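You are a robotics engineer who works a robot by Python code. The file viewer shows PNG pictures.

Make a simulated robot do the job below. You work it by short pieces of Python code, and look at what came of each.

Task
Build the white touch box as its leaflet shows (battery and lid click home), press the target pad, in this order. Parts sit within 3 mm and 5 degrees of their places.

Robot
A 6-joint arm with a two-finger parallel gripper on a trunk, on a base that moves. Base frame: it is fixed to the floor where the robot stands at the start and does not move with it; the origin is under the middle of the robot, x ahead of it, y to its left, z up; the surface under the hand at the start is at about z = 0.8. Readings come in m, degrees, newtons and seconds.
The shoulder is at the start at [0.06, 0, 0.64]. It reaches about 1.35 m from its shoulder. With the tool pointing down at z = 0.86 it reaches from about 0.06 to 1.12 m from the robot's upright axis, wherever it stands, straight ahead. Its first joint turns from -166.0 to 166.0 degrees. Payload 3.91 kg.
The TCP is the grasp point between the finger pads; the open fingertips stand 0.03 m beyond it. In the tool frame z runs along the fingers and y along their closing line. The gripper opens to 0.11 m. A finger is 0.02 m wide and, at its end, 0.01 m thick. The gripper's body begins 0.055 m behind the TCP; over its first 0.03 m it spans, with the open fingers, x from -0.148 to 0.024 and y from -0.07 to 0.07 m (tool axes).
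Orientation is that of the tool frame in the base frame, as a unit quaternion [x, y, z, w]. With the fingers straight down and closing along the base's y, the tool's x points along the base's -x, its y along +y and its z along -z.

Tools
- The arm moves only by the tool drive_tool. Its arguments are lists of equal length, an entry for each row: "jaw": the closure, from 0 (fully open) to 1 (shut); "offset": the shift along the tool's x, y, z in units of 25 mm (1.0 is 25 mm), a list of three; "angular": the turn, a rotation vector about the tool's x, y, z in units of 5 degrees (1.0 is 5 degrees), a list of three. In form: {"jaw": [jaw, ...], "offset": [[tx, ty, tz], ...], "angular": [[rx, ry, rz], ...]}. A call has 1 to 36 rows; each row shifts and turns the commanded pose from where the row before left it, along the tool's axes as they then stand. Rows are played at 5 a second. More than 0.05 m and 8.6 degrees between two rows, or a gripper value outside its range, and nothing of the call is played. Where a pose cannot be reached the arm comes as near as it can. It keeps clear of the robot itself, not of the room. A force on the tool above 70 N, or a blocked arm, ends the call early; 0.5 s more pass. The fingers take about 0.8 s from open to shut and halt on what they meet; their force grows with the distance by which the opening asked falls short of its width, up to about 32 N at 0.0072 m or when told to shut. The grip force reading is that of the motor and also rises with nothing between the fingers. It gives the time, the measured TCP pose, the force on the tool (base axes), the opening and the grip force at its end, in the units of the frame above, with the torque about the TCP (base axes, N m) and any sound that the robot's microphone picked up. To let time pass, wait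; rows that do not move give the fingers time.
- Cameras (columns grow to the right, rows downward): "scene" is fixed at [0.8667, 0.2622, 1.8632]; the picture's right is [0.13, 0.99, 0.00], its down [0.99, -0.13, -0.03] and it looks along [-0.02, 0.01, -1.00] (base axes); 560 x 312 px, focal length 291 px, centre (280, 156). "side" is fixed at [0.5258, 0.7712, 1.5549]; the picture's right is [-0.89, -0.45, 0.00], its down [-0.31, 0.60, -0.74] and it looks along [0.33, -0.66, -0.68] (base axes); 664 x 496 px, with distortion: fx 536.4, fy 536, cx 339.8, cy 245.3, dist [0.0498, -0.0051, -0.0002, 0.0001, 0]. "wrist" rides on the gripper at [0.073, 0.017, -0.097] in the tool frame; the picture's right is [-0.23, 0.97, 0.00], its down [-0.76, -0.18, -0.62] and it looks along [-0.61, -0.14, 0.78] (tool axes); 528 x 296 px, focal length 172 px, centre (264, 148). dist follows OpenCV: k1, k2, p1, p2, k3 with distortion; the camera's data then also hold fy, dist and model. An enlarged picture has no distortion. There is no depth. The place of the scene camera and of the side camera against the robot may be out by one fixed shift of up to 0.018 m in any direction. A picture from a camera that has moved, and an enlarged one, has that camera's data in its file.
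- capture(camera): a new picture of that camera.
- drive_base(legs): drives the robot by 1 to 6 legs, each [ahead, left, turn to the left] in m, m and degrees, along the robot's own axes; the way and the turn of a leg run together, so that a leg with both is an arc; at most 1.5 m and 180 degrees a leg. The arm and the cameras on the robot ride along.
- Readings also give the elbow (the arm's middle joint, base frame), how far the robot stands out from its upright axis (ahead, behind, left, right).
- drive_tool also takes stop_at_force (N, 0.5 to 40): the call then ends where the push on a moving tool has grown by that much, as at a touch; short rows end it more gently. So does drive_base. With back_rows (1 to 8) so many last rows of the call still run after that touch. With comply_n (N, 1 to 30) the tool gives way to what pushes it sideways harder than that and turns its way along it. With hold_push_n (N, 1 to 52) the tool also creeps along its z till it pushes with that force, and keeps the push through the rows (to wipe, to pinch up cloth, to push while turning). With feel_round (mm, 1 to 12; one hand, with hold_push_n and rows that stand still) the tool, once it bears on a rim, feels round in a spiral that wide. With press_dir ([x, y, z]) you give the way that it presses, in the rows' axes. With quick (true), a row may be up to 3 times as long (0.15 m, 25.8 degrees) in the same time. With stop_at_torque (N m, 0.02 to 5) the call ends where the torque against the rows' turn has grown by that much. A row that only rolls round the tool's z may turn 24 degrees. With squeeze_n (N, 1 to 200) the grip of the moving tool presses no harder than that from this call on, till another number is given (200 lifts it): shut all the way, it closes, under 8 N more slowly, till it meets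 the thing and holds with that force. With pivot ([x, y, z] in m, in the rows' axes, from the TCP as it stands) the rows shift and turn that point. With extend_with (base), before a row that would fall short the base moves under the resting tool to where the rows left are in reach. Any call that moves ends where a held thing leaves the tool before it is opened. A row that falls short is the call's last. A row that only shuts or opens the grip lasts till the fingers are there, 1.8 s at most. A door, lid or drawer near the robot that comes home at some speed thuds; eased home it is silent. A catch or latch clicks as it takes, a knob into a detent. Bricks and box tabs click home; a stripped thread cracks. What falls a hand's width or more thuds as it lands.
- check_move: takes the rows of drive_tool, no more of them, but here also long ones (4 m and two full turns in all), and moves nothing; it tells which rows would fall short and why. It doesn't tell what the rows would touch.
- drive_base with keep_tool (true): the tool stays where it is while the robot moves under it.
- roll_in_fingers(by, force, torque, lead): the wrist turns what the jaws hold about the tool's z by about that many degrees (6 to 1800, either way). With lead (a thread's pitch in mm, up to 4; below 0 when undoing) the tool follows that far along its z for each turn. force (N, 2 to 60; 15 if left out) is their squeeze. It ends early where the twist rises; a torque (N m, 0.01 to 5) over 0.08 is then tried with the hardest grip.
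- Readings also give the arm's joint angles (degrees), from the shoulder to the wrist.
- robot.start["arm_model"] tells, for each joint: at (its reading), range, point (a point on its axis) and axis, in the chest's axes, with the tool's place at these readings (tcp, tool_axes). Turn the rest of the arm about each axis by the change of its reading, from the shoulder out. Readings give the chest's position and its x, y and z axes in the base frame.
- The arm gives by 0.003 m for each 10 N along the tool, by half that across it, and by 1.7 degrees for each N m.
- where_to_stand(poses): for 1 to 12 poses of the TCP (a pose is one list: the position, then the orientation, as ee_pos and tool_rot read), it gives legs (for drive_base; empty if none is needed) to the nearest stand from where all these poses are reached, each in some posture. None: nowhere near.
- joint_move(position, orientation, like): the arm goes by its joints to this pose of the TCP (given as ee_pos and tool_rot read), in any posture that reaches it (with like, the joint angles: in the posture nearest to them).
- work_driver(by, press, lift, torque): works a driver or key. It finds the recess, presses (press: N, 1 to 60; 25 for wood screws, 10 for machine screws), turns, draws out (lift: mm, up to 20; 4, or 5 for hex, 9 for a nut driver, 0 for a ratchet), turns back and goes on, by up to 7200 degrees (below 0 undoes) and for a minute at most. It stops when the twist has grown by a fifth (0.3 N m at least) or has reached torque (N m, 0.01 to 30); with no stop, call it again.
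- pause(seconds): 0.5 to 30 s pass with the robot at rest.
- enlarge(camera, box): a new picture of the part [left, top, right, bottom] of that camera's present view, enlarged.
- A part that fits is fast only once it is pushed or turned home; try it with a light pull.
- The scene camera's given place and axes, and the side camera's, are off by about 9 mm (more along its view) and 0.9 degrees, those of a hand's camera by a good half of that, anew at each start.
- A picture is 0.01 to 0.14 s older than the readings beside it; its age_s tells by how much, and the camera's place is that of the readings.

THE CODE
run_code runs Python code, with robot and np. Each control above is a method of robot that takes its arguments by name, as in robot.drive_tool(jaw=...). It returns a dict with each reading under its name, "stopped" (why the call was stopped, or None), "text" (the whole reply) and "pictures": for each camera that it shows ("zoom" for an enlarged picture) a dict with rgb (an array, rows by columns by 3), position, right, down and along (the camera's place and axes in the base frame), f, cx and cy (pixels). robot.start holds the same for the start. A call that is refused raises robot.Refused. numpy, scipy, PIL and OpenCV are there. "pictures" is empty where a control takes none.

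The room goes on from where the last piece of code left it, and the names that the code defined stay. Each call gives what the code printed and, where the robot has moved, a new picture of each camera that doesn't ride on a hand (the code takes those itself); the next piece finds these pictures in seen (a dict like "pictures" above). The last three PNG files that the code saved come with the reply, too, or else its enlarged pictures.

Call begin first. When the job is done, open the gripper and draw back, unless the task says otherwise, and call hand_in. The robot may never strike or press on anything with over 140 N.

Request:
begin()

```text
The code runs in /workdir/runs/start0.
time: 0.0
ee_pos: [0.6312, -0.2073, 1.0793]
tool_rot: [0.001, 1.0, 0.001, 0.0]
wrist_force: [-1.1, 0.2, -0.2]
torque: [0.02, -0.05, -0.03]
gripper_width: 0.1101
finger_force: 0.1
joint angles: [20.0, 1.1, 0.0, 88.0, 0.0, 90.8, -20.0]
elbow: [0.1161, -0.0193, 1.2315]
robot x, y, heading: [0.0003, 0.0, -0.1]
stands out: [0.782, 0.305, 0.305, 0.305]
chest position: [0.0618, -0.0005, 0.6396]
chest axes: [[1.0, 0.0, -0.003], [0.0, 1.0, 0.0007], [0.003, -0.0007, 1.0]]
at 0 s; pictures: scene, side
```

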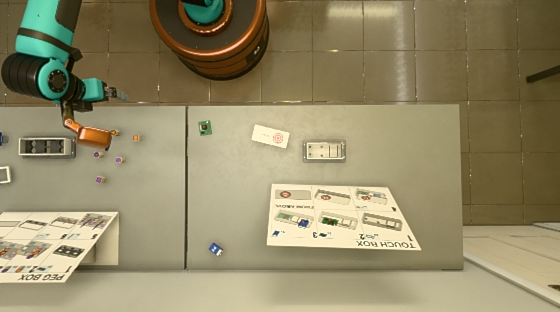

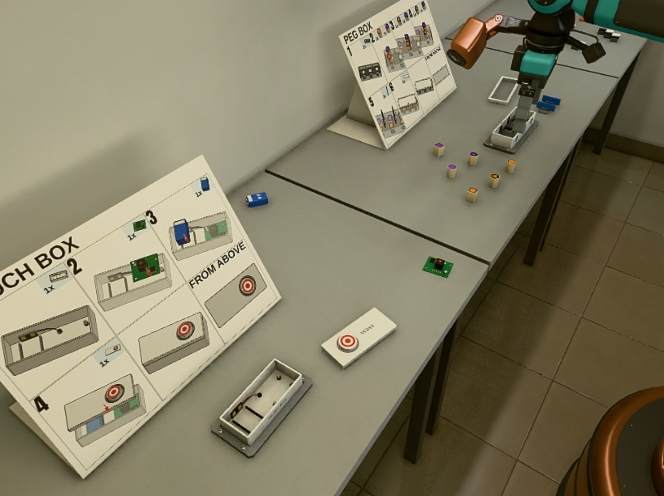

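```python
import numpy as np, cv2, json
from PIL import Image
print({k:v for k,v in robot.start.items() if k not in ('pictures',)})
def save(p,name):
    Image.fromarray(np.asarray(p['rgb']).astype(np.uint8)).save(name)
r=robot.enlarge(camera='side',box=[0,140,300,490]); save(r['pictures']['zoom'],'a.png')
print({k:v for k,v in r['pictures']['zoom'].items() if k!='rgb'}, r['pictures']['zoom']['rgb'].shape)
r=robot.enlarge(camera='scene',box=[260,175,430,260]); save(r['pictures']['zoom'],'b.png')
r=robot.enlarge(camera='side',box=[190,240,470,470]); save(r['pictures']['zoom'],'c.png')
```

```text
{'stopped': None, 'text': 'time: 0.0\nee_pos: [0.6312, -0.2073, 1.0793]\ntool_rot: [0.001, 1.0, 0.001, 0.0]\nwrist_force: [-1.1, 0.2, -0.2]\ntorque: [0.02, -0.05, -0.03]\ngripper_width: 0.1101\nfinger_force: 0.1\njoint angles: [20.0, 1.1, 0.0, 88.0, 0.0, 90.8, -20.0]\nelbow: [0.1161, -0.0193, 1.2315]\nrobot x, y, heading: [0.0003, 0.0, -0.1]\nstands out: [0.782, 0.305, 0.305, 0.305]\nchest position: [0.0618, -0.0005, 0.6396]\nchest axes: [[1.0, 0.0, -0.003], [0.0, 1.0, 0.0007], [0.003, -0.0007, 1.0]]', 'time': 0.0, 'ee_pos': [0.6312, -0.2073, 1.0793], 'tool_rot': [0.001, 1.0, 0.001, 0.0], 'wrist_force': [-1.1, 0.2, -0.2], 'torque': [0.02, -0.05, -0.03], 'gripper_width': 0.1101, 'finger_force': 0.1, 'joint angles': [20.0, 1.1, 0.0, 88.0, 0.0, 90.8, -20.0], 'elbow': [0.1161, -0.0193, 1.2315], 'robot x, y, heading': [0.0003, 0.0, -0.1], 'stands out': [0.782, 0.305, 0.305, 0.305], 'chest position': [0.0618, -0.0005, 0.6396], 'chest axes': [[1.0, 0.0, -0.003], [0.0, 1.0, 0.0007], [0.003, -0.0007, 1.0]], 'arm_model': {'at': [19.99, 1.08, 0.0, 87.97, -0.02, 90.78, -20.0], 'range': [[-164.0, 164.0], [-84.0, 118.0], [0.0, 0.0], [2.0, 147.0], [-164.0, 164.0], [-115.0, 115.0], [-172.0, 172.0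]], 'point': [[-0.0015, 0.0004, -0.1493], [-0.0019, 0.0005, 0.0007], [0.0007, -0.0005, 0.1785], [0.0503, -0.0187, 0.5927], [0.214, -0.0783, 0.6424], [0.5636, -0.2054, 0.6496], [0.564, -0.2056, 0.5796]], 'axis': [[0.003, -0.0007, -1.0], [0.3418, 0.9398, 0.0003], [0.0, 0.0, 0.0], [0.3418, 0.9398, 0.0003], [0.9396, -0.3417, 0.0196], [0.3418, 0.9398, 0.0], [0.0056, -0.0021, -1.0]], 'slides': [False, False, False, False, False, False, False], 'tcp': [0.5647, -0.2059, 0.4447], 'tool_axes': [[-1.0, -0.0002, -0.0056], [-0.0001, 1.0, -0.0021], [0.0056, -0.0021, -1.0]]}}
{'position': array([0.5258, 0.7712, 1.5549]), 'right': array([-0.8921, -0.4519,  0.    ]), 'down': array([-0.3063,  0.6048, -0.7351]), 'along': array([ 0.3322, -0.6558, -0.678 ]), 'f': 768.5, 'cx': 481.0, 'cy': 150.5, 'age_s': 0.099} (498, 664, 3)
at 0 s; pictures: a.png, b.png, c.png
```

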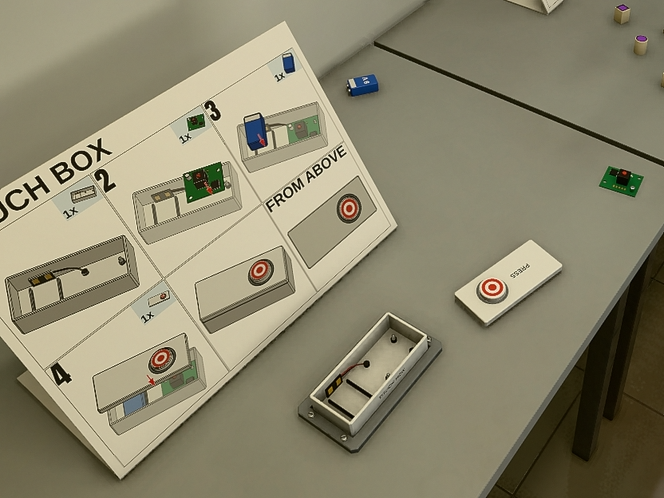

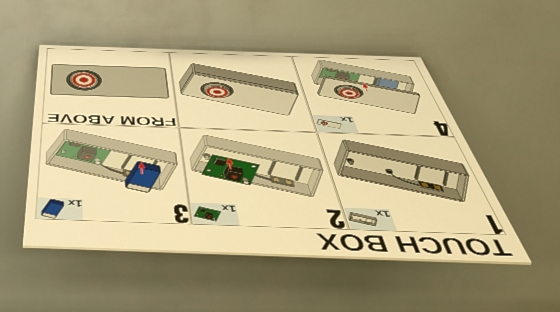

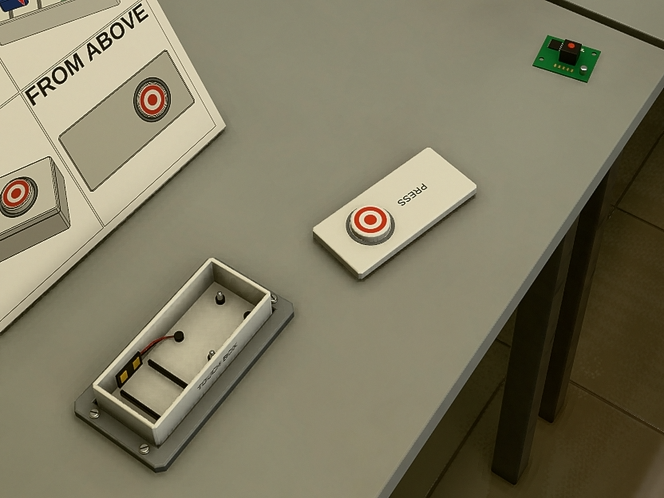

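```python
def Z(cam,box,name):
    r=robot.enlarge(camera=cam,box=box); save(r['pictures']['zoom'],name); return r['pictures']['zoom']
Z('side',[75,215,195,325],'a.png')
Z('side',[150,165,260,275],'b.png')
Z('side',[0,260,120,380],'c.png')
```

```text
at 0 s; pictures: a.png, b.png, c.png
```

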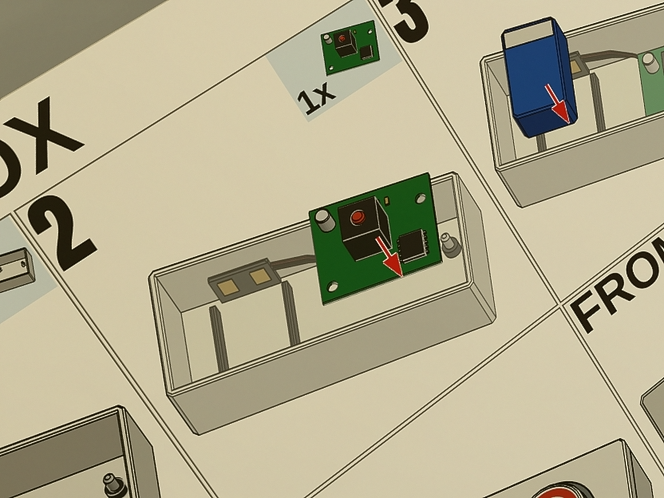

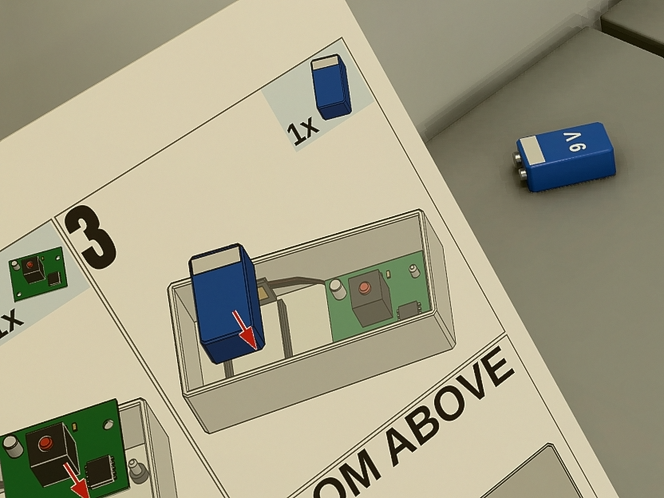

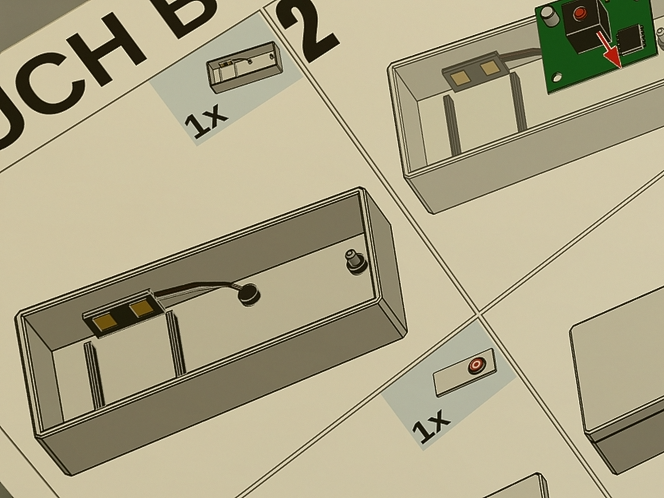

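```python
Z('side',[200,350,320,465],'a.png')
Z('side',[405,235,465,295],'b.png')
Z('side',[30,310,230,460],'c.png')
```

```text
at 0 s; pictures: a.png, b.png, c.png
```

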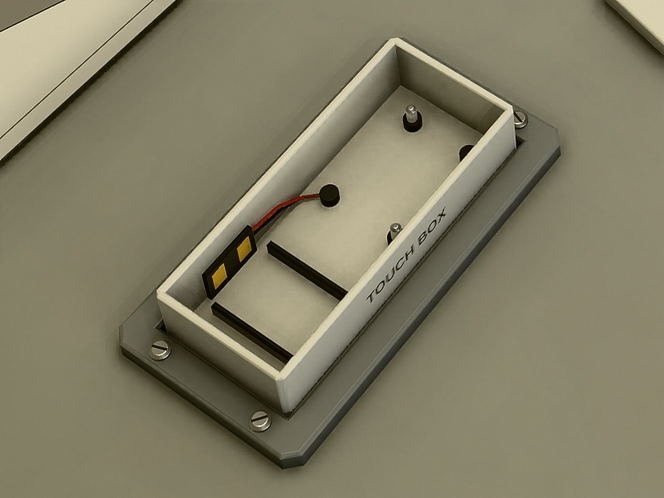

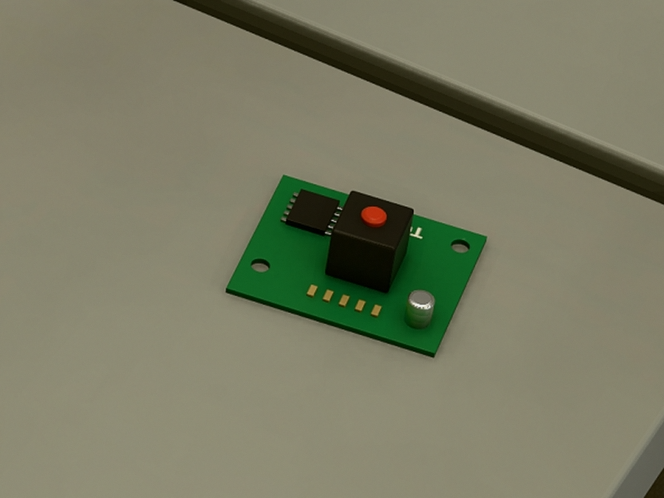

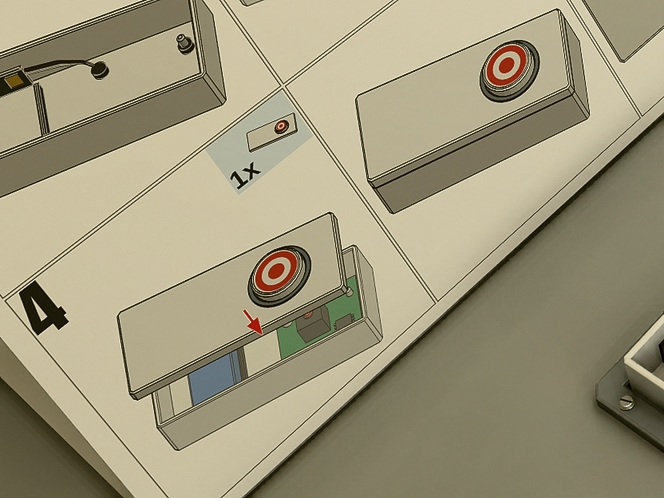

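```python
Z('scene',[290,125,360,175],'a.png')
Z('scene',[185,108,295,160],'b.png')
Z('scene',[180,225,260,275],'c.png')
```

```text
at 0 s; pictures: a.png, b.png, c.png
```

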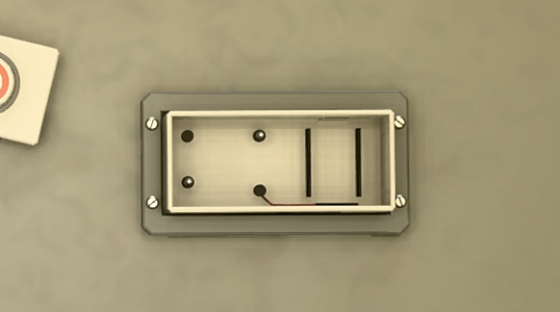

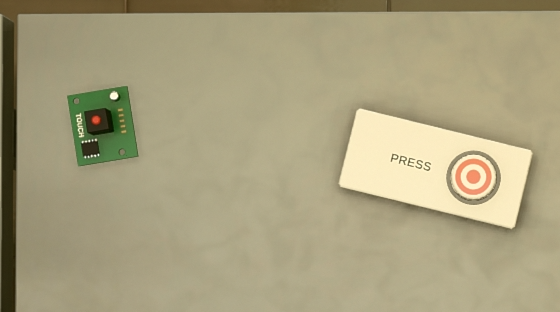

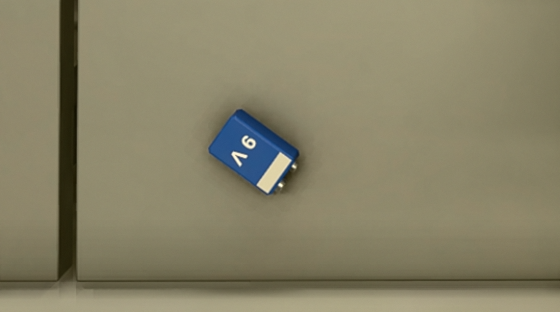

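```python
from scipy.spatial.transform import Rotation as Rot
S={'last':robot.start,'jaw':0.0}
def pose(r=None):
    r=r or S['last']; return np.array(r['ee_pos'],float), Rot.from_quat(r['tool_rot'])
def ray(p,u,v):
    d=np.array(p['along'])+np.array(p['right'])*(u-p['cx'])/p['f']+np.array(p['down'])*(v-p['cy'])/p.get('fy',p['f'])
    return np.array(p['position'],float), d/np.linalg.norm(d)
def onz(p,u,v,z):
    o,d=ray(p,u,v); return o+d*(z-o[2])/d[2]
def proj(p,X):
    d=np.asarray(X)-np.array(p['position']); z=d@np.array(p['along'])
    return np.stack([p['cx']+p['f']*(d@np.array(p['right']))/z, p['cy']+p.get('fy',p['f'])*(d@np.array(p['down']))/z],-1)
def tri(rays):
    A=np.zeros((3,3));b=np.zeros(3)
    for o,d in rays:
        M=np.eye(3)-np.outer(d,d);A+=M;b+=M@o
    X=np.linalg.solve(A,b)
    return X,[float(np.linalg.norm((np.eye(3)-np.outer(d,d))@(X-o))) for o,d in rays]
sc=robot.start['pictures']['scene']; sd=robot.start['pictures']['side']
print({k:v for k,v in sc.items() if k!='rgb'}); print({k:v for k,v in sd.items() if k!='rgb'})
for n,a,b in [('board',(205,128),(437,267)),('bat',(216,249),(258,199)),('pad',(278,138),(347,342)),('leafBL',(271,183),(282,297)),('leafTL',(266,246),(204,155)),('leafBR',(387,186),(83,477))]:
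    print(n,tri([ray(sc,*a),ray(sd,*b)]))
r=robot.capture(camera='wrist'); print(r['text']); w=r['pictures']['wrist']; save(w,'a.png'); print({k:v for k,v in w.items() if k!='rgb'})
Z('side',[430,0,664,170],'b.png')
```

```text
{'position': array([0.8667, 0.2622, 1.8632]), 'right': array([0.1341, 0.991 , 0.0048]), 'down': array([ 0.9907, -0.1339, -0.0251]), 'along': array([-0.0243,  0.0081, -0.9997]), 'f': 290.7, 'cx': 280.0, 'cy': 156.0, 'age_s': 0.118}
{'position': array([0.5258, 0.7712, 1.5549]), 'right': array([-0.8921, -0.4519,  0.    ]), 'down': array([-0.3063,  0.6048, -0.7351]), 'along': array([ 0.3322, -0.6558, -0.678 ]), 'f': 536.4, 'cx': 339.8, 'cy': 245.3, 'fy': 536.0, 'dist': array([ 0.0498, -0.0051, -0.0002,  0.0001,  0.    ]), 'model': 'radial', 'age_s': 0.099}
board (array([0.69837396, 0.00968234, 0.79666127]), [0.003840828112883996, 0.0038408281128841713])
bat (array([ 1.13735286, -0.00747153,  0.80291859]), [0.0070207516550049335, 0.007020751655004448])
pad (array([0.77159689, 0.26973393, 0.81546091]), [0.004916528960234161, 0.004916528960233935])
leafBL (array([0.93013315, 0.2225961 , 0.80287978]), [0.004591529234238456, 0.004591529234238504])
leafTL (array([1.08257925, 0.19323189, 1.05467186]), [0.006680655935060184, 0.006680655935059977])
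leafBR (array([0.99906655, 0.63912203, 0.80704045]), [0.002743208857731788, 0.002743208857731825])
taken
{'position': array([ 0.5561, -0.1906,  1.1769]), 'right': array([ 0.2271,  0.9739, -0.0014]), 'down': array([ 0.7618, -0.1767,  0.6232]), 'along': array([ 0.6067, -0.1426, -0.782 ]), 'f': 172.3, 'cx': 264.0, 'cy': 148.0, 'age_s': 0.098}
at 0 s; pictures: a.png, b.png
```

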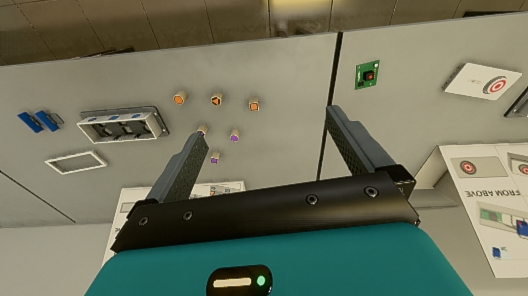

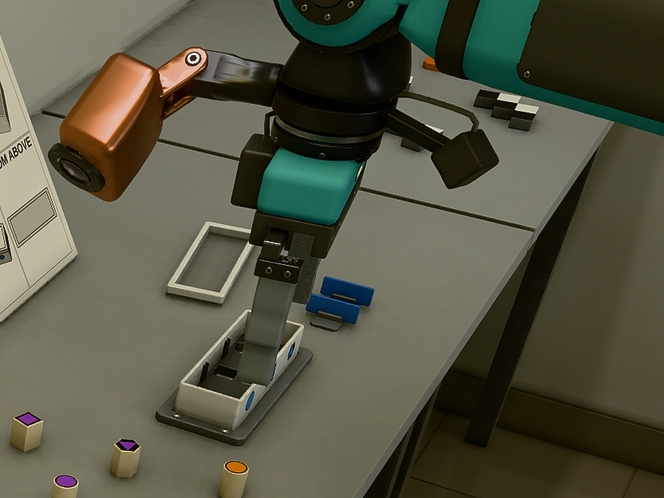

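```python
R0=Rot.from_quat([0,1,0,0])
def RY(psi): return Rot.from_euler('z',psi,degrees=True)*R0
def yaw_of(R): 
    x=-R.as_matrix()[:,0]; return np.degrees(np.arctan2(x[1],x[0]))
def brief(r):
    p,R=pose(r); z=R.as_matrix()[:,2]
    extra=[l for l in r['text'].split('\n') if not any(l.startswith(k) for k in ('time','ee_pos','tool_rot','wrist_force','torque','gripper_width','finger_force','joint angles','elbow','robot x','stands out','chest'))]
    print('t=%.1f p=%s yaw=%.2f z=%s F=%s T=%s w=%.4f ff=%.1f j=%s stop=%s %s'%(r['time'],np.round(p,4),yaw_of(R),np.round(z[:2],4),r['wrist_force'],r['torque'],r['gripper_width'],r['finger_force'],r.get('joint angles'),r['stopped'],extra))
r=robot.drive_base(legs=[[0.2,0.15,0]]); S['last']=r; print(r['text'])
```

```text
time: 2.1
ee_pos: [0.8314, -0.0561, 1.0797]
tool_rot: [0.001, 1.0, 0.001, -0.001]
wrist_force: [0.6, 0.1, -0.5]
torque: [0.04, -0.02, -0.03]
gripper_width: 0.1101
finger_force: 0.1
joint angles: [20.0, 1.1, 0.0, 88.0, 0.0, 90.8, -20.0]
elbow: [0.3147, 0.1312, 1.2312]
robot x, y, heading: [0.2021, 0.1505, 0.1]
stands out: [0.782, 0.305, 0.305, 0.305]
chest position: [0.2619, 0.1499, 0.6389]
chest axes: [[1.0, -0.0002, -0.0031], [0.0002, 1.0, 0.0007], [0.0031, -0.0007, 1.0]]
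at 2 s; pictures: scene, side
```

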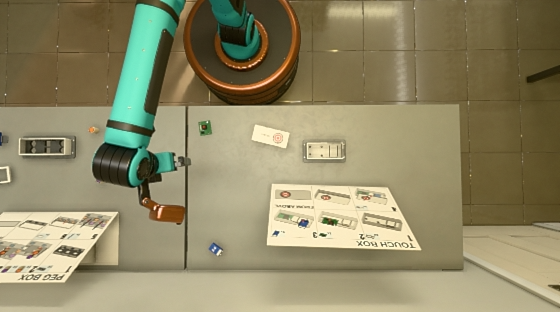

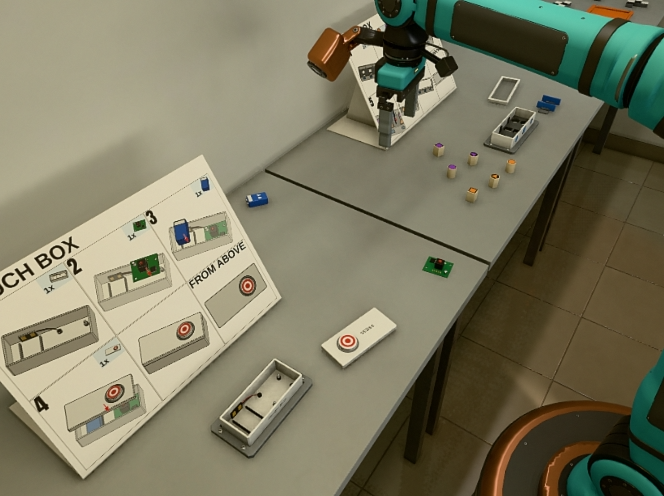

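```python
def rows_for(p0,Ra,p1,Rb,step=0.03,astep=7.0,dyaw=None,minrows=1):
    # straight line; dyaw: explicit turn about base z (deg) to pick the way round
    if dyaw is None:
        rv=(Rb*Ra.inv()).as_rotvec(); f=lambda s: Rot.from_rotvec(rv*s)*Ra; ang=np.degrees(np.linalg.norm(rv))
    else:
        Rm=Rot.from_euler('z',dyaw,degrees=True)*Ra; rv=(Rm.inv()*Rb).as_rotvec()
        f=lambda s: Rot.from_euler('z',dyaw*s,degrees=True)*Ra*Rot.from_rotvec(rv*s); ang=abs(dyaw)+np.degrees(np.linalg.norm(rv))
    n=max(minrows,int(np.ceil(np.linalg.norm(p1-p0)/step)),int(np.ceil(ang/astep)))
    off=[];an=[]
    for i in range(n):
        A=f(i/n);B=f((i+1)/n)
        off.append((A.inv().apply((p1-p0)/n)/0.025).tolist()); an.append((np.degrees((A.inv()*B).as_rotvec())/5).tolist())
    return off,an
def play(off,an,jaw=None,**kw):
    if jaw is not None: S['jaw']=jaw
    for i in range(0,len(off),36):
        r=robot.drive_tool(jaw=[S['jaw']]*len(off[i:i+36]),offset=off[i:i+36],angular=an[i:i+36],**kw); S['last']=r
        if r['stopped']: break
    return r
def goto(p,psi=None,R=None,step=0.03,astep=7.0,jaw=None,hold=1,quiet=False,**kw):
    p0,Ra=pose(); p=np.array(p,float); dyaw=None
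    if R is None: R=Ra if psi is None else RY(psi)
    # way round: keep the last joint in range
    j=S['last']['joint angles']; b=np.array(S['last']['chest position'])
    bear=np.degrees(np.arctan2(p[1]-b[1],p[0]-b[0])); bear0=-j[0]
    rel=(yaw_of(R)-bear+180)%360-180
    d=(rel+bear)-(-j[6]+bear0)
    dy=(yaw_of(R)-yaw_of(Ra)+180)%360-180
    dyaw=dy+360*round((d-dy)/360)
    if abs(rel)>170: raise Exception('wrist limit %f'%rel)
    off,an=rows_for(p0,Ra,p,R,step,astep,dyaw)
    off+= [[0,0,0]]*hold; an+=[[0,0,0]]*hold
    r=play(off,an,jaw,**kw)
    if not quiet: brief(r)
    return r
def cap(name=None,cam='wrist'):
    r=robot.capture(camera=cam); w=r['pictures'][cam]
    if name: save(w,name)
    return w
r=goto([0.70,0.01,0.95],psi=0)
w=cap('a.png')
```

```text
t=4.8 p=[0.6992 0.0092 0.9504] yaw=-0.11 z=[-0.002  0.002] F=[-0.3, 1.0, -0.1] T=[0.01, -0.02, -0.02] w=0.1101 ff=0.0 j=[18.0, -12.8, 0.0, 115.1, 0.0, 77.6, -18.0] stop=None ["joints allow a turn about the tool's z of: [190.0, -150.0]"]
at 5 s; pictures: scene, side, a.png
```

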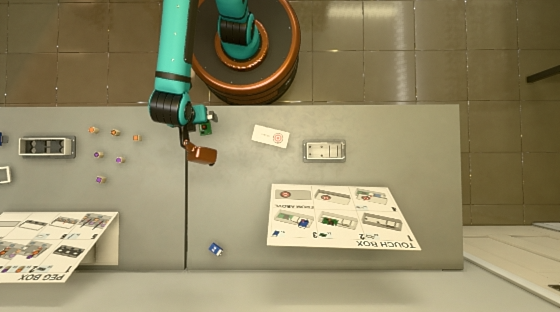

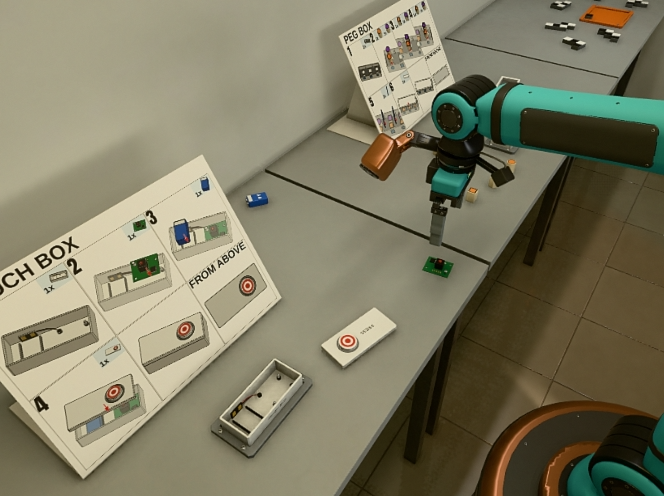

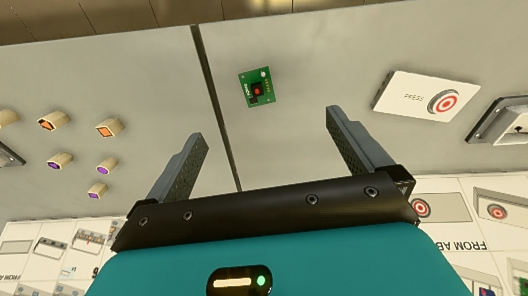

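```python
def zoom_at(X,half=0.04,cam='wrist',name=None,ref=None):
    w=ref or cap(cam=cam)
    uv=proj(w,X); d=(np.asarray(X)-w['position'])@w['along']
    H,W=w['rgb'].shape[:2]
    hh=max(half*w['f']/d,H/12); hw=hh*W/H
    box=[int(max(0,uv[0]-hw)),int(max(0,uv[1]-hh)),int(min(W,uv[0]+hw)),int(min(H,uv[1]+hh))]
    r=robot.enlarge(camera=cam,box=box); z=r['pictures']['zoom']
    z['ee']=pose(); z['cam']=cam
    if name: save(z,name)
    return z
def montage(ims,name,cols=2):
    ims=[np.asarray(i['rgb'] if isinstance(i,dict) else i).astype(np.uint8) for i in ims]
    H=max(i.shape[0] for i in ims);W=max(i.shape[1] for i in ims); rows=(len(ims)+cols-1)//cols
    M=np.zeros((rows*H,cols*W,3),np.uint8)
    for k,i in enumerate(ims): M[(k//cols)*H:(k//cols)*H+i.shape[0],(k%cols)*W:(k%cols)*W+i.shape[1]]=i
    Image.fromarray(M).save(name)
Xb=np.array([0.698,0.009,0.805])
BV=[]
for p,psi in [([0.70,0.01,0.95],0),([0.70,0.01,0.875],0),([0.70,0.01,0.875],60),([0.70,0.01,0.875],120),([0.74,0.05,0.88],120),([0.70,0.01,0.875],-70),([0.70,0.01,0.875],-140),([0.70,0.01,0.95],-140)]:
    r=goto(p,psi=psi,hold=3)
    BV.append(zoom_at(Xb,0.035))
montage(BV,'a.png')
```

```text
t=5.7 p=[0.6982 0.0107 0.9493] yaw=-0.11 z=[-0.002  0.002] F=[0.2, 0.6, -0.1] T=[0.02, -0.03, 0.02] w=0.1101 ff=0.0 j=[17.8, -12.7, 0.0, 115.1, 0.0, 77.6, -17.8] stop=None ['mean force: [-0.19, 0.47, 0.13]', "joints allow a turn about the tool's z of: [190.0, -150.0]"]
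t=7.0 p=[0.7015 0.0092 0.876 ] yaw=0.57 z=[ 0.006 -0.01 ] F=[-0.1, -0.2, -0.2] T=[0.01, 0.02, 0.0] w=0.1101 ff=0.2 j=[17.4, -11.0, 0.0, 121.6, -0.5, 68.9, -17.7] stop=None ['mean force: [0.55, 0.23, -0.38]', "joints allow a turn about the tool's z of: [190.0, -150.0]"]
t=9.5 p=[0.6994 0.0106 0.8743] yaw=59.84 z=[0.0007 0.0027] F=[0.4, 0.0, 0.0] T=[-0.01, 0.02, -0.04] w=0.1101 ff=0.0 j=[17.8, -11.1, 0.0, 121.7, 0.1, 69.4, -77.7] stop=None ['mean force: [0.11, 0.29, 0.12]', "joints allow a turn about the tool's z of: [250.0, -90.0]"]
t=12.0 p=[0.6993 0.009  0.8764] yaw=119.74 z=[-0.0032  0.0065] F=[0.3, -0.3, -0.3] T=[-0.03, -0.05, 0.02] w=0.1101 ff=0.2 j=[17.9, -11.0, 0.0, 121.5, 0.2, 69.6, -137.8] stop=None ['mean force: [-0.5, -0.14, -0.1]', "joints allow a turn about the tool's z of: [310.0, -30.0]"]
t=13.1 p=[0.7407 0.0509 0.8798] yaw=120.16 z=[-0.0013 -0.0062] F=[0.6, 0.4, -0.3] T=[0.0, -0.03, 0.01] w=0.1101 ff=0.1 j=[11.6, -8.3, 0.0, 118.6, -0.4, 69.6, -131.7] stop=None ['mean force: [0.51, 0.8, 0.4]', "joints allow a turn about the tool's z of: [300.0, -40.0]"]
t=19.4 p=[0.6998 0.0087 0.8728] yaw=-69.89 z=[0. 0.] F=[0.1, 0.3, -0.4] T=[0.0, 0.03, 0.01] w=0.1101 ff=0.1 j=[17.9, -11.0, 0.0, 121.7, 0.1, 69.1, 52.0] stop=None ['mean force: [0.3, -0.01, 0.04]', "joints allow a turn about the tool's z of: [120.0, -220.0]"]
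t=22.4 p=[0.7006 0.0105 0.8746] yaw=-140.23 z=[0.0031 0.0032] F=[-0.5, -0.4, 0.5] T=[0.0, 0.02, -0.01] w=0.1101 ff=0.0 j=[17.6, -11.2, 0.0, 121.8, 0.1, 69.2, 122.5] stop=None ['mean force: [0.02, -0.18, -0.04]', "joints allow a turn about the tool's z of: [50.0, -290.0]"]
t=23.6 p=[0.6992 0.0111 0.948 ] yaw=-139.65 z=[0.0012 0.0026] F=[0.0, 0.2, -0.7] T=[0.0, 0.0, 0.0] w=0.1101 ff=0.0 j=[17.7, -12.8, 0.0, 115.2, 0.1, 77.4, 121.9] stop=None ['mean force: [-0.17, 0.24, 0.58]', "joints allow a turn about the tool's z of: [50.0, -290.0]"]
at 24 s; pictures: scene, side, a.png
```

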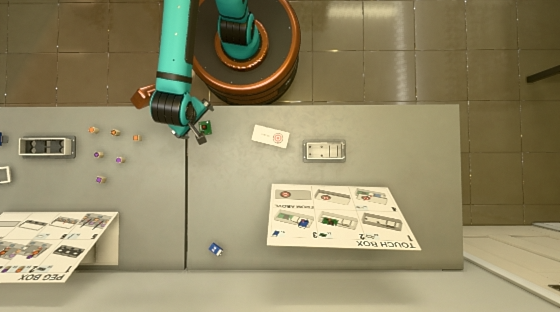

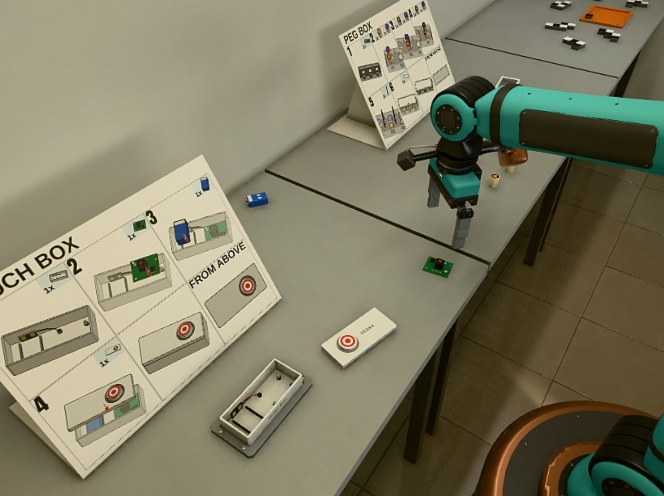

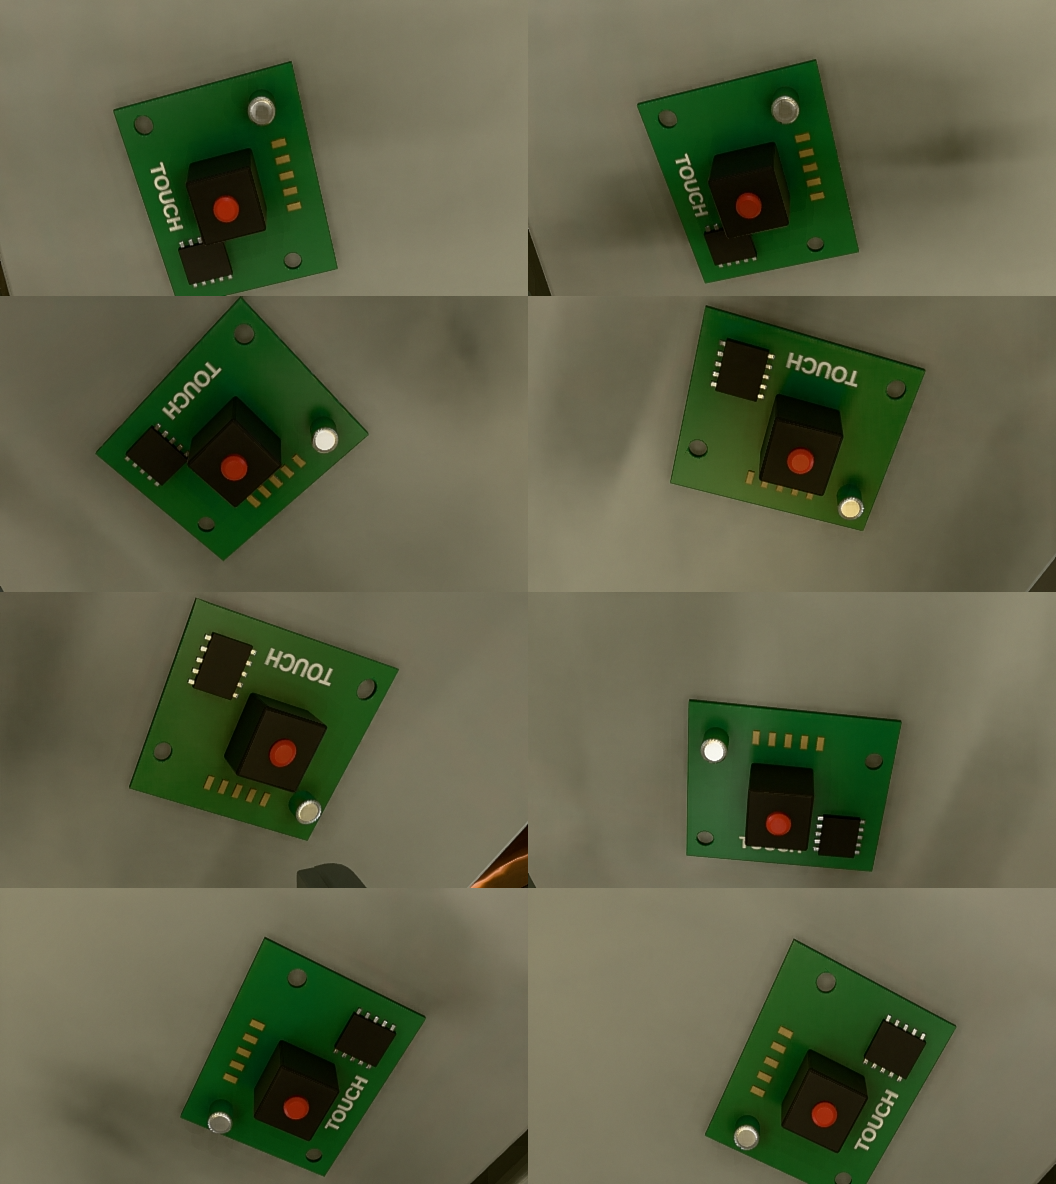

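```python
for i in range(3):
    r=play([[0,0,0]]*2,[[0,0,0]]*2); brief(r)
r=robot.pause(seconds=0.5); brief(r)
for d in [0.04,0.04,0.04,-0.04,-0.04,-0.04]:
    r=play([[d,0,0],[0,0,0],[0,0,0]],[[0,0,0]]*3); brief(r); print(r['tool_rot'])
for d in [1,-1,1,-1]:
    r=play([[d,0,0],[0,0,0],[0,0,0]],[[0,0,0]]*3); brief(r); print(r['tool_rot'])
```

```text
t=24.1 p=[0.699  0.0111 0.9481] yaw=-139.76 z=[0.0012 0.0026] F=[0.3, 0.0, -0.2] T=[0.01, -0.02, -0.05] w=0.1101 ff=0.1 j=[17.7, -12.8, 0.0, 115.2, 0.1, 77.4, 121.9] stop=None ['mean force: [-0.1, 0.14, -0.31]', "joints allow a turn about the tool's z of: [50.0, -290.0]"]
t=24.6 p=[0.699  0.0112 0.9481] yaw=-139.76 z=[0.0012 0.0026] F=[-0.4, 0.5, -0.4] T=[0.02, 0.0, -0.03] w=0.1101 ff=0.1 j=[17.7, -12.8, 0.0, 115.2, 0.1, 77.4, 121.9] stop=None ['mean force: [-0.38, -0.04, -0.44]', "joints allow a turn about the tool's z of: [50.0, -290.0]"]
t=25.1 p=[0.699  0.0112 0.948 ] yaw=-139.76 z=[0.0012 0.0026] F=[0.1, -0.1, 0.7] T=[-0.02, -0.03, -0.01] w=0.1101 ff=0.0 j=[17.7, -12.8, 0.0, 115.2, 0.1, 77.4, 121.9] stop=None ['mean force: [-0.4, -0.25, 0.27]', "joints allow a turn about the tool's z of: [50.0, -290.0]"]
t=25.6 p=[0.699  0.0112 0.9481] yaw=-139.76 z=[0.0012 0.0026] F=[0.9, 0.8, 0.2] T=[-0.01, 0.01, -0.01] w=0.1101 ff=0.1 j=[17.7, -12.8, 0.0, 115.2, 0.1, 77.4, 121.9] stop=None ['mean force: [-0.01, -0.21, 0.03]']
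t=26.5 p=[0.6999 0.0109 0.9495] yaw=-139.76 z=[0.0012 0.0026] F=[0.3, 0.7, 0.8] T=[0.0, -0.02, 0.01] w=0.1101 ff=0.1 j=[17.6, -12.7, 0.0, 115.1, 0.1, 77.4, 122.0] stop=None ['mean force: [0.04, -0.23, 0.12]', "joints allow a turn about the tool's z of: [50.0, -290.0]"]
[0.939, 0.344, 0.001, -0.001]
t=27.4 p=[0.701  0.0127 0.9504] yaw=-139.76 z=[0.0012 0.0026] F=[-1.2, 1.0, 0.0] T=[-0.01, -0.02, 0.02] w=0.1101 ff=0.0 j=[17.5, -12.6, 0.0, 114.9, 0.1, 77.5, 122.1] stop=None ['mean force: [-0.12, -0.17, 0.27]', "joints allow a turn about the tool's z of: [50.0, -290.0]"]
[0.939, 0.344, 0.001, -0.001]
t=28.0 p=[0.7012 0.0134 0.9502] yaw=-139.76 z=[0.0012 0.0026] F=[0.2, -0.3, 0.4] T=[0.0, -0.02, -0.01] w=0.1101 ff=0.1 j=[17.4, -12.7, 0.0, 114.9, 0.1, 77.5, 122.2] stop=None ['mean force: [-0.42, 0.03, 0.47]', "joints allow a turn about the tool's z of: [50.0, -290.0]"]
[0.939, 0.344, 0.001, -0.001]
t=28.7 p=[0.7003 0.0128 0.9504] yaw=-139.76 z=[0.0012 0.0026] F=[-0.1, 0.3, 0.3] T=[0.0, -0.01, 0.01] w=0.1101 ff=0.0 j=[17.5, -12.6, 0.0, 114.9, 0.1, 77.5, 122.1] stop=None ['mean force: [0.0, 0.34, 0.34]', "joints allow a turn about the tool's z of: [50.0, -290.0]"]
[0.939, 0.344, 0.001, -0.001]
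t=29.4 p=[0.7003 0.0128 0.9504] yaw=-139.76 z=[0.0012 0.0026] F=[0.0, -0.2, 0.6] T=[-0.01, -0.03, -0.04] w=0.1101 ff=0.0 j=[17.5, -12.6, 0.0, 114.9, 0.1, 77.5, 122.1] stop=None ['mean force: [-0.08, 0.02, -0.36]', "joints allow a turn about the tool's z of: [50.0, -290.0]"]
[0.939, 0.344, 0.001, -0.001]
t=30.2 p=[0.7001 0.011  0.9508] yaw=-139.76 z=[0.0012 0.0026] F=[-0.6, 0.1, -0.2] T=[0.04, -0.03, -0.03] w=0.1101 ff=0.1 j=[17.7, -12.7, 0.0, 115.0, 0.1, 77.6, 121.9] stop=None ['mean force: [-0.08, 0.05, -0.25]', "joints allow a turn about the tool's z of: [50.0, -290.0]"]
[0.939, 0.344, 0.001, -0.001]
t=31.1 p=[0.7195 0.0267 0.9513] yaw=-139.76 z=[0. 0.] F=[1.1, -0.1, -0.6] T=[-0.01, -0.02, 0.01] w=0.1101 ff=0.1 j=[15.1, -11.3, 0.0, 113.7, -0.1, 77.4, 124.6] stop=None ['mean force: [0.16, 0.81, 0.01]', "joints allow a turn about the tool's z of: [40.0, -290.0]"]
[0.939, 0.344, 0.0, 0.0]
t=31.8 p=[0.7006 0.0111 0.9518] yaw=-139.76 z=[-0.0007  0.0019] F=[0.0, -0.4, 0.9] T=[0.01, 0.03, 0.04] w=0.1101 ff=0.1 j=[17.5, -12.6, 0.0, 114.8, 0.0, 77.7, 122.1] stop=None ['mean force: [-0.38, -0.8, -0.39]', "joints allow a turn about the tool's z of: [50.0, -290.0]"]
[0.939, 0.344, 0.0, -0.001]
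t=32.5 p=[0.7205 0.028  0.952 ] yaw=-139.65 z=[-0.0012 -0.0026] F=[0.0, 0.1, -0.3] T=[-0.01, -0.03, 0.02] w=0.1101 ff=0.1 j=[14.8, -11.2, 0.0, 113.6, -0.2, 77.6, 124.9] stop=None ['mean force: [0.58, 0.44, -0.02]', "joints allow a turn about the tool's z of: [40.0, -290.0]"]
[0.939, 0.345, -0.001, 0.001]
t=33.4 p=[0.7015 0.011  0.9511] yaw=-139.65 z=[0. 0.] F=[0.8, 0.2, 0.5] T=[0.01, -0.02, 0.04] w=0.1101 ff=0.0 j=[17.6, -12.6, 0.0, 114.9, 0.0, 77.6, 122.1] stop=None ['mean force: [-0.22, -0.85, -0.05]', "joints allow a turn about the tool's z of: [50.0, -290.0]"]
[0.939, 0.345, 0.0, 0.0]
at 33 s; pictures: scene, side
```

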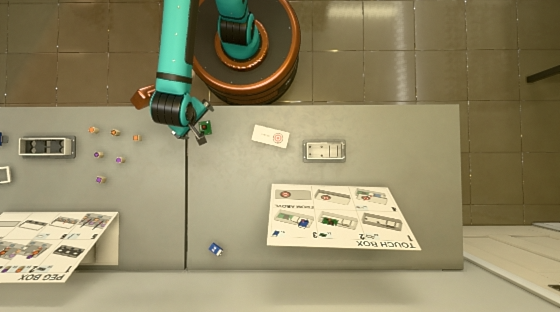

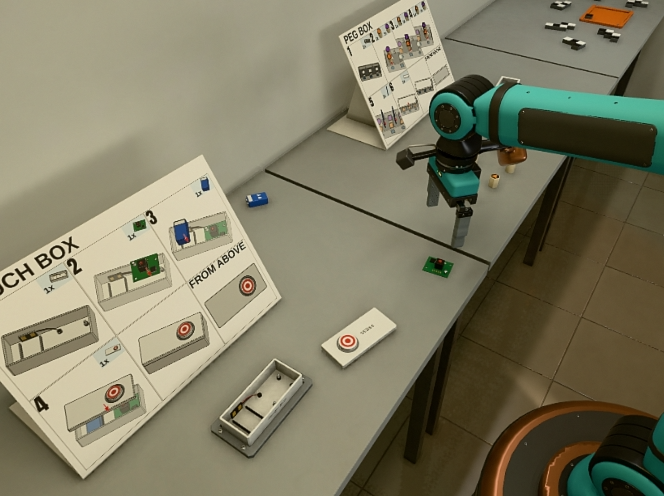

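```python
from scipy.optimize import least_squares
from scipy import ndimage as ndi
def blob(img,uv,fn,rad=14):
    m=fn(img.astype(float)); lab,n=ndi.label(m)
    best=None
    for i in range(1,n+1):
        ys,xs=np.nonzero(lab==i)
        if len(ys)<20: continue
        c=np.array([xs.mean()+.5,ys.mean()+.5]); d=np.linalg.norm(c-uv)
        if d<rad and (best is None or d<best[0]): best=(d,c,len(ys))
    return None if best is None else best[1]
red=lambda I:(I[...,0]>1.8*I[...,1])&(I[...,0]>90)
grn=lambda I:(I[...,1]>1.15*I[...,0])&(I[...,1]>1.4*I[...,2])
# hand-read points in montage: corner at holeA(by TOUCH), corner cap, corner holeB, corner chip, holeA, holeB, red
M={0:[(114,110),(291.5,61.5),(337.5,268.5),None,(143.5,125),(292.5,260),(226,209)],
1:[(638,104),(816,59.5),(859,251),(705.5,283),(667.5,118.5),(815.5,244),(748.5,205.5)],
2:[(241,297),(368.5,433.5),(223.5,560),(96,452.5),(244,333.5),(206,523),(234,468)],
3:[(925.5,370),(863,530.5),(670.5,482.5),(706,306),(895.5,388.5),(697.5,447.5),(800.5,461)],
4:[(398.5,669.5),(307,840),(129.5,787.5),(196,598.5),(366.5,688.5),(162.5,750.5),(283,753)],
5:[(686.5,855.5),(689.5,700),(901.5,721),(872,871),(705,837.5),(873.5,760.5),(778,824)],
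6:[(324.5,1176),(181,1116),(265,938),(426,1018),(313.5,1154.5),(297,977.5),(296,1108)],
7:[None,(705.5,1134.5),(794,939.5),(956,1026),None,(825.5,982),(824.5,1114)]}
obs=[]
for k,pts in M.items():
    o=np.array([(k%2)*528,(k//2)*296])
    for j,q in enumerate(pts):
        if q is None: continue
        q=np.array(q,float)-o
        if j==6:
            b=blob(BV[k]['rgb'],q,red); print(k,b-q); q=b
        obs.append((k,j,q))
def camR(p): return np.stack([p['right'],p['down'],p['along']],1)
def corr(p,c):
    # c: shift (camera axes) and turn (camera axes)
    Rm=camR(p); u,_,vt=np.linalg.svd(Rm); Rm=u@vt
    Rn=Rm@Rot.from_rotvec(c[3:6]).as_matrix()
    q=dict(p); q['position']=np.array(p['position'])+Rm@c[:3]; q['right'],q['down'],q['along']=Rn[:,0],Rn[:,1],Rn[:,2]; return q
X0=np.array([tri([ray(BV[k],*q) for k,jj,q in obs if jj==j])[0] for j in range(7)]); print(X0)
def res(x):
    c=x[:6];X=x[6:27].reshape(7,3);E=x[27:].reshape(-1,6); out=[]
    P=[corr(corr(BV[k],E[k]),c) for k in range(len(BV))]
    for k,j,q in obs: out+=list((proj(P[k],X[j])-q)/0.7)
    out+=list(c[:3]/0.004)+list(c[3:]/0.01)+list((E[:,:3]/0.0006).ravel())+list((E[:,3:]/0.002).ravel())
    return np.array(out)
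s=least_squares(res,np.r_[np.zeros(6),X0.ravel(),np.zeros(6*len(BV))])
np.set_printoptions(precision=4,suppress=True,linewidth=160)
cov=np.linalg.inv(s.jac.T@s.jac)
print('c',s.x[:6],np.sqrt(np.diag(cov))[:6]);print(s.x[6:27].reshape(7,3));print(s.x[27:].reshape(-1,6)*1000); print(np.std(s.fun[:2*len(obs)]))
CW=s.x[:6].copy(); XB=s.x[6:27].reshape(7,3).copy()
for k in range(len(BV)):
    p,R=BV[k]['ee']; print(R.inv().apply(BV[k]['position']-p), R.inv().apply(BV[k]['along']),BV[k]['f'],BV[k]['cx'],BV[k]['cy'])
```

```text
0 [0.26785714 0.45039683]
1 [0.36842105 0.62719298]
2 [0.2791411  0.20552147]
3 [0.11176471 0.58823529]
4 [-0.07142857  0.41541353]
5 [0.33758701 0.28422274]
6 [0.15566038 0.25707547]
7 [-0.13673469  0.7755102 ]
[[ 0.67730112 -0.0189446   0.81502654]
 [ 0.6761781   0.0204742   0.81612262]
 [ 0.72281492  0.02119503  0.81661714]
 [ 0.72320342 -0.01796989  0.81588015]
 [ 0.68174393 -0.0135642   0.81490047]
 [ 0.71853836  0.01126112  0.81638212]
 [ 0.69798758  0.00111376  0.83142611]]
c [ 0.0015 -0.0052 -0.0037  0.0132  0.0002 -0.0034] [0.0008 0.0026 0.0032 0.0032 0.0053 0.0066]
[[ 0.6737 -0.0227  0.7954]
 [ 0.6729  0.0211  0.7951]
 [ 0.7247  0.0222  0.7954]
 [ 0.7256 -0.0216  0.7955]
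 [ 0.6786 -0.0168  0.7953]
 [ 0.72    0.0111  0.7952]
 [ 0.6972 -0.0003  0.8127]]
[[-0.2664  0.1926  0.0434 -0.5568 -0.6053 -0.462 ]
 [-0.0406 -0.145   0.3847  0.6013 -0.3156  0.1953]
 [-0.0394 -0.2376  0.2113  0.1917  0.1875 -0.5642]
 [ 0.461  -0.0307  0.4735  0.168   0.9943  0.0731]
 [ 0.2342  0.1021 -0.5561  0.2304  0.1803  0.4045]
 [ 0.2224  0.2825 -0.1795 -0.2782  0.3877  1.076 ]
 [-0.6059 -0.2337 -0.4332  0.1671 -0.6806 -1.6483]
 [ 0.0672 -0.0461 -0.0283  0.0057 -0.1421  0.7911]]
0.40205222342534974
[ 0.0738  0.0168 -0.0984] [-0.6077 -0.143   0.7812] 999.8 272.7 539.6
[ 0.0738  0.0186 -0.098 ] [-0.606  -0.1419  0.7827] 745.7 272.7 355.7
[ 0.0742  0.0184 -0.0995] [-0.6068 -0.142   0.7821] 750.1 270.5 348.2
[ 0.0727  0.0163 -0.0977] [-0.6053 -0.1396  0.7836] 758.2 259.6 348.2
[ 0.0725  0.0181 -0.0977] [-0.6069 -0.1411  0.7823] 689.3 50.0 444.0
[ 0.0735  0.0162 -0.0982] [-0.6059 -0.142   0.7827] 745.7 268.3 338.4
[ 0.0712  0.0155 -0.098 ] [-0.6082 -0.1397  0.7814] 750.1 261.8 339.5
[ 0.0715  0.0162 -0.099 ] [-0.6071 -0.1407  0.7821] 999.8 261.1 539.6
at 33 s; pictures: none, as the robot has not moved
```

```python
def res2(x):
    c=x[:6];X=x[6:27].reshape(7,3); out=[]
    P=[corr(BV[k],c) for k in range(len(BV))]
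    for k,j,q in obs: out+=list((proj(P[k],X[j])-q)/0.7)
    out+=list(c[:3]/0.004)+list(c[3:]/0.01)
    return np.array(out)
s2=least_squares(res2,s.x[:27]); print(s2.x[:6],s2.x[6:].reshape(7,3),np.std(s2.fun[:2*len(obs)])*0.7)
for k in range(8): print(k,np.mean([s2.fun[2*i:2*i+2]*0.7 for i,o in enumerate(obs) if o[0]==k],0))
r=robot.capture(camera='wrist'); print(r.keys()); print(r['text'])
for i in range(3):
    w=cap(); print(w['position'],w['along'],w['right'])
r=play([[0,0,0]]*5,[[0,0,0]]*5,jaw=0.75); brief(r)
w=cap('a.png'); print(w['position'],w['along'])
p,R=pose(); z1=zoom_at(p+R.apply([0,0,0.015]),0.035,name='b.png')
z2=zoom_at(p+R.apply([0,0,0.0]),0.06,cam='side',name='c.png')
```

```text
[ 0.0022 -0.0094 -0.0008  0.0083 -0.0035 -0.0026] [[ 0.6736 -0.0228  0.7897]
 [ 0.6727  0.0213  0.7895]
 [ 0.7249  0.0222  0.7899]
 [ 0.7258 -0.0219  0.7901]
 [ 0.6785 -0.0168  0.7896]
 [ 0.7201  0.011   0.7897]
 [ 0.6972 -0.0003  0.8071]] 1.3817713651527628
0 [-1.1899  1.0045]
1 [-0.0605 -0.3835]
2 [-0.3646 -0.4027]
3 [2.2117 0.5435]
4 [0.1314 0.022 ]
5 [1.448 1.337]
6 [-3.246  -1.4357]
7 [ 1.1868 -0.8133]
dict_keys(['stopped', 'text', 'taken', 'pictures'])
taken
[0.7668 0.047  1.0471] [-0.5544 -0.2865 -0.7814] [ 0.457  -0.8894  0.0018]
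[0.7668 0.047  1.0471] [-0.5544 -0.2865 -0.7814] [ 0.457  -0.8894  0.0018]
[0.7668 0.047  1.0471] [-0.5544 -0.2865 -0.7814] [ 0.457  -0.8894  0.0018]
t=35.1 p=[0.7012 0.0105 0.9509] yaw=-139.65 z=[-0.0019 -0.0007] F=[0.6, -0.1, -0.2] T=[-0.01, 0.01, 0.04] w=0.0275 ff=0.1 j=[17.6, -12.6, 0.0, 114.9, 0.0, 77.7, 122.0] stop=None ['mean force: [-0.05, 0.25, -0.02]', "joints allow a turn about the tool's z of: [50.0, -290.0]"]
[0.7657 0.0443 1.0494] [-0.5574 -0.2844 -0.78  ]
at 35 s; pictures: scene, side, a.png, b.png, c.png
```

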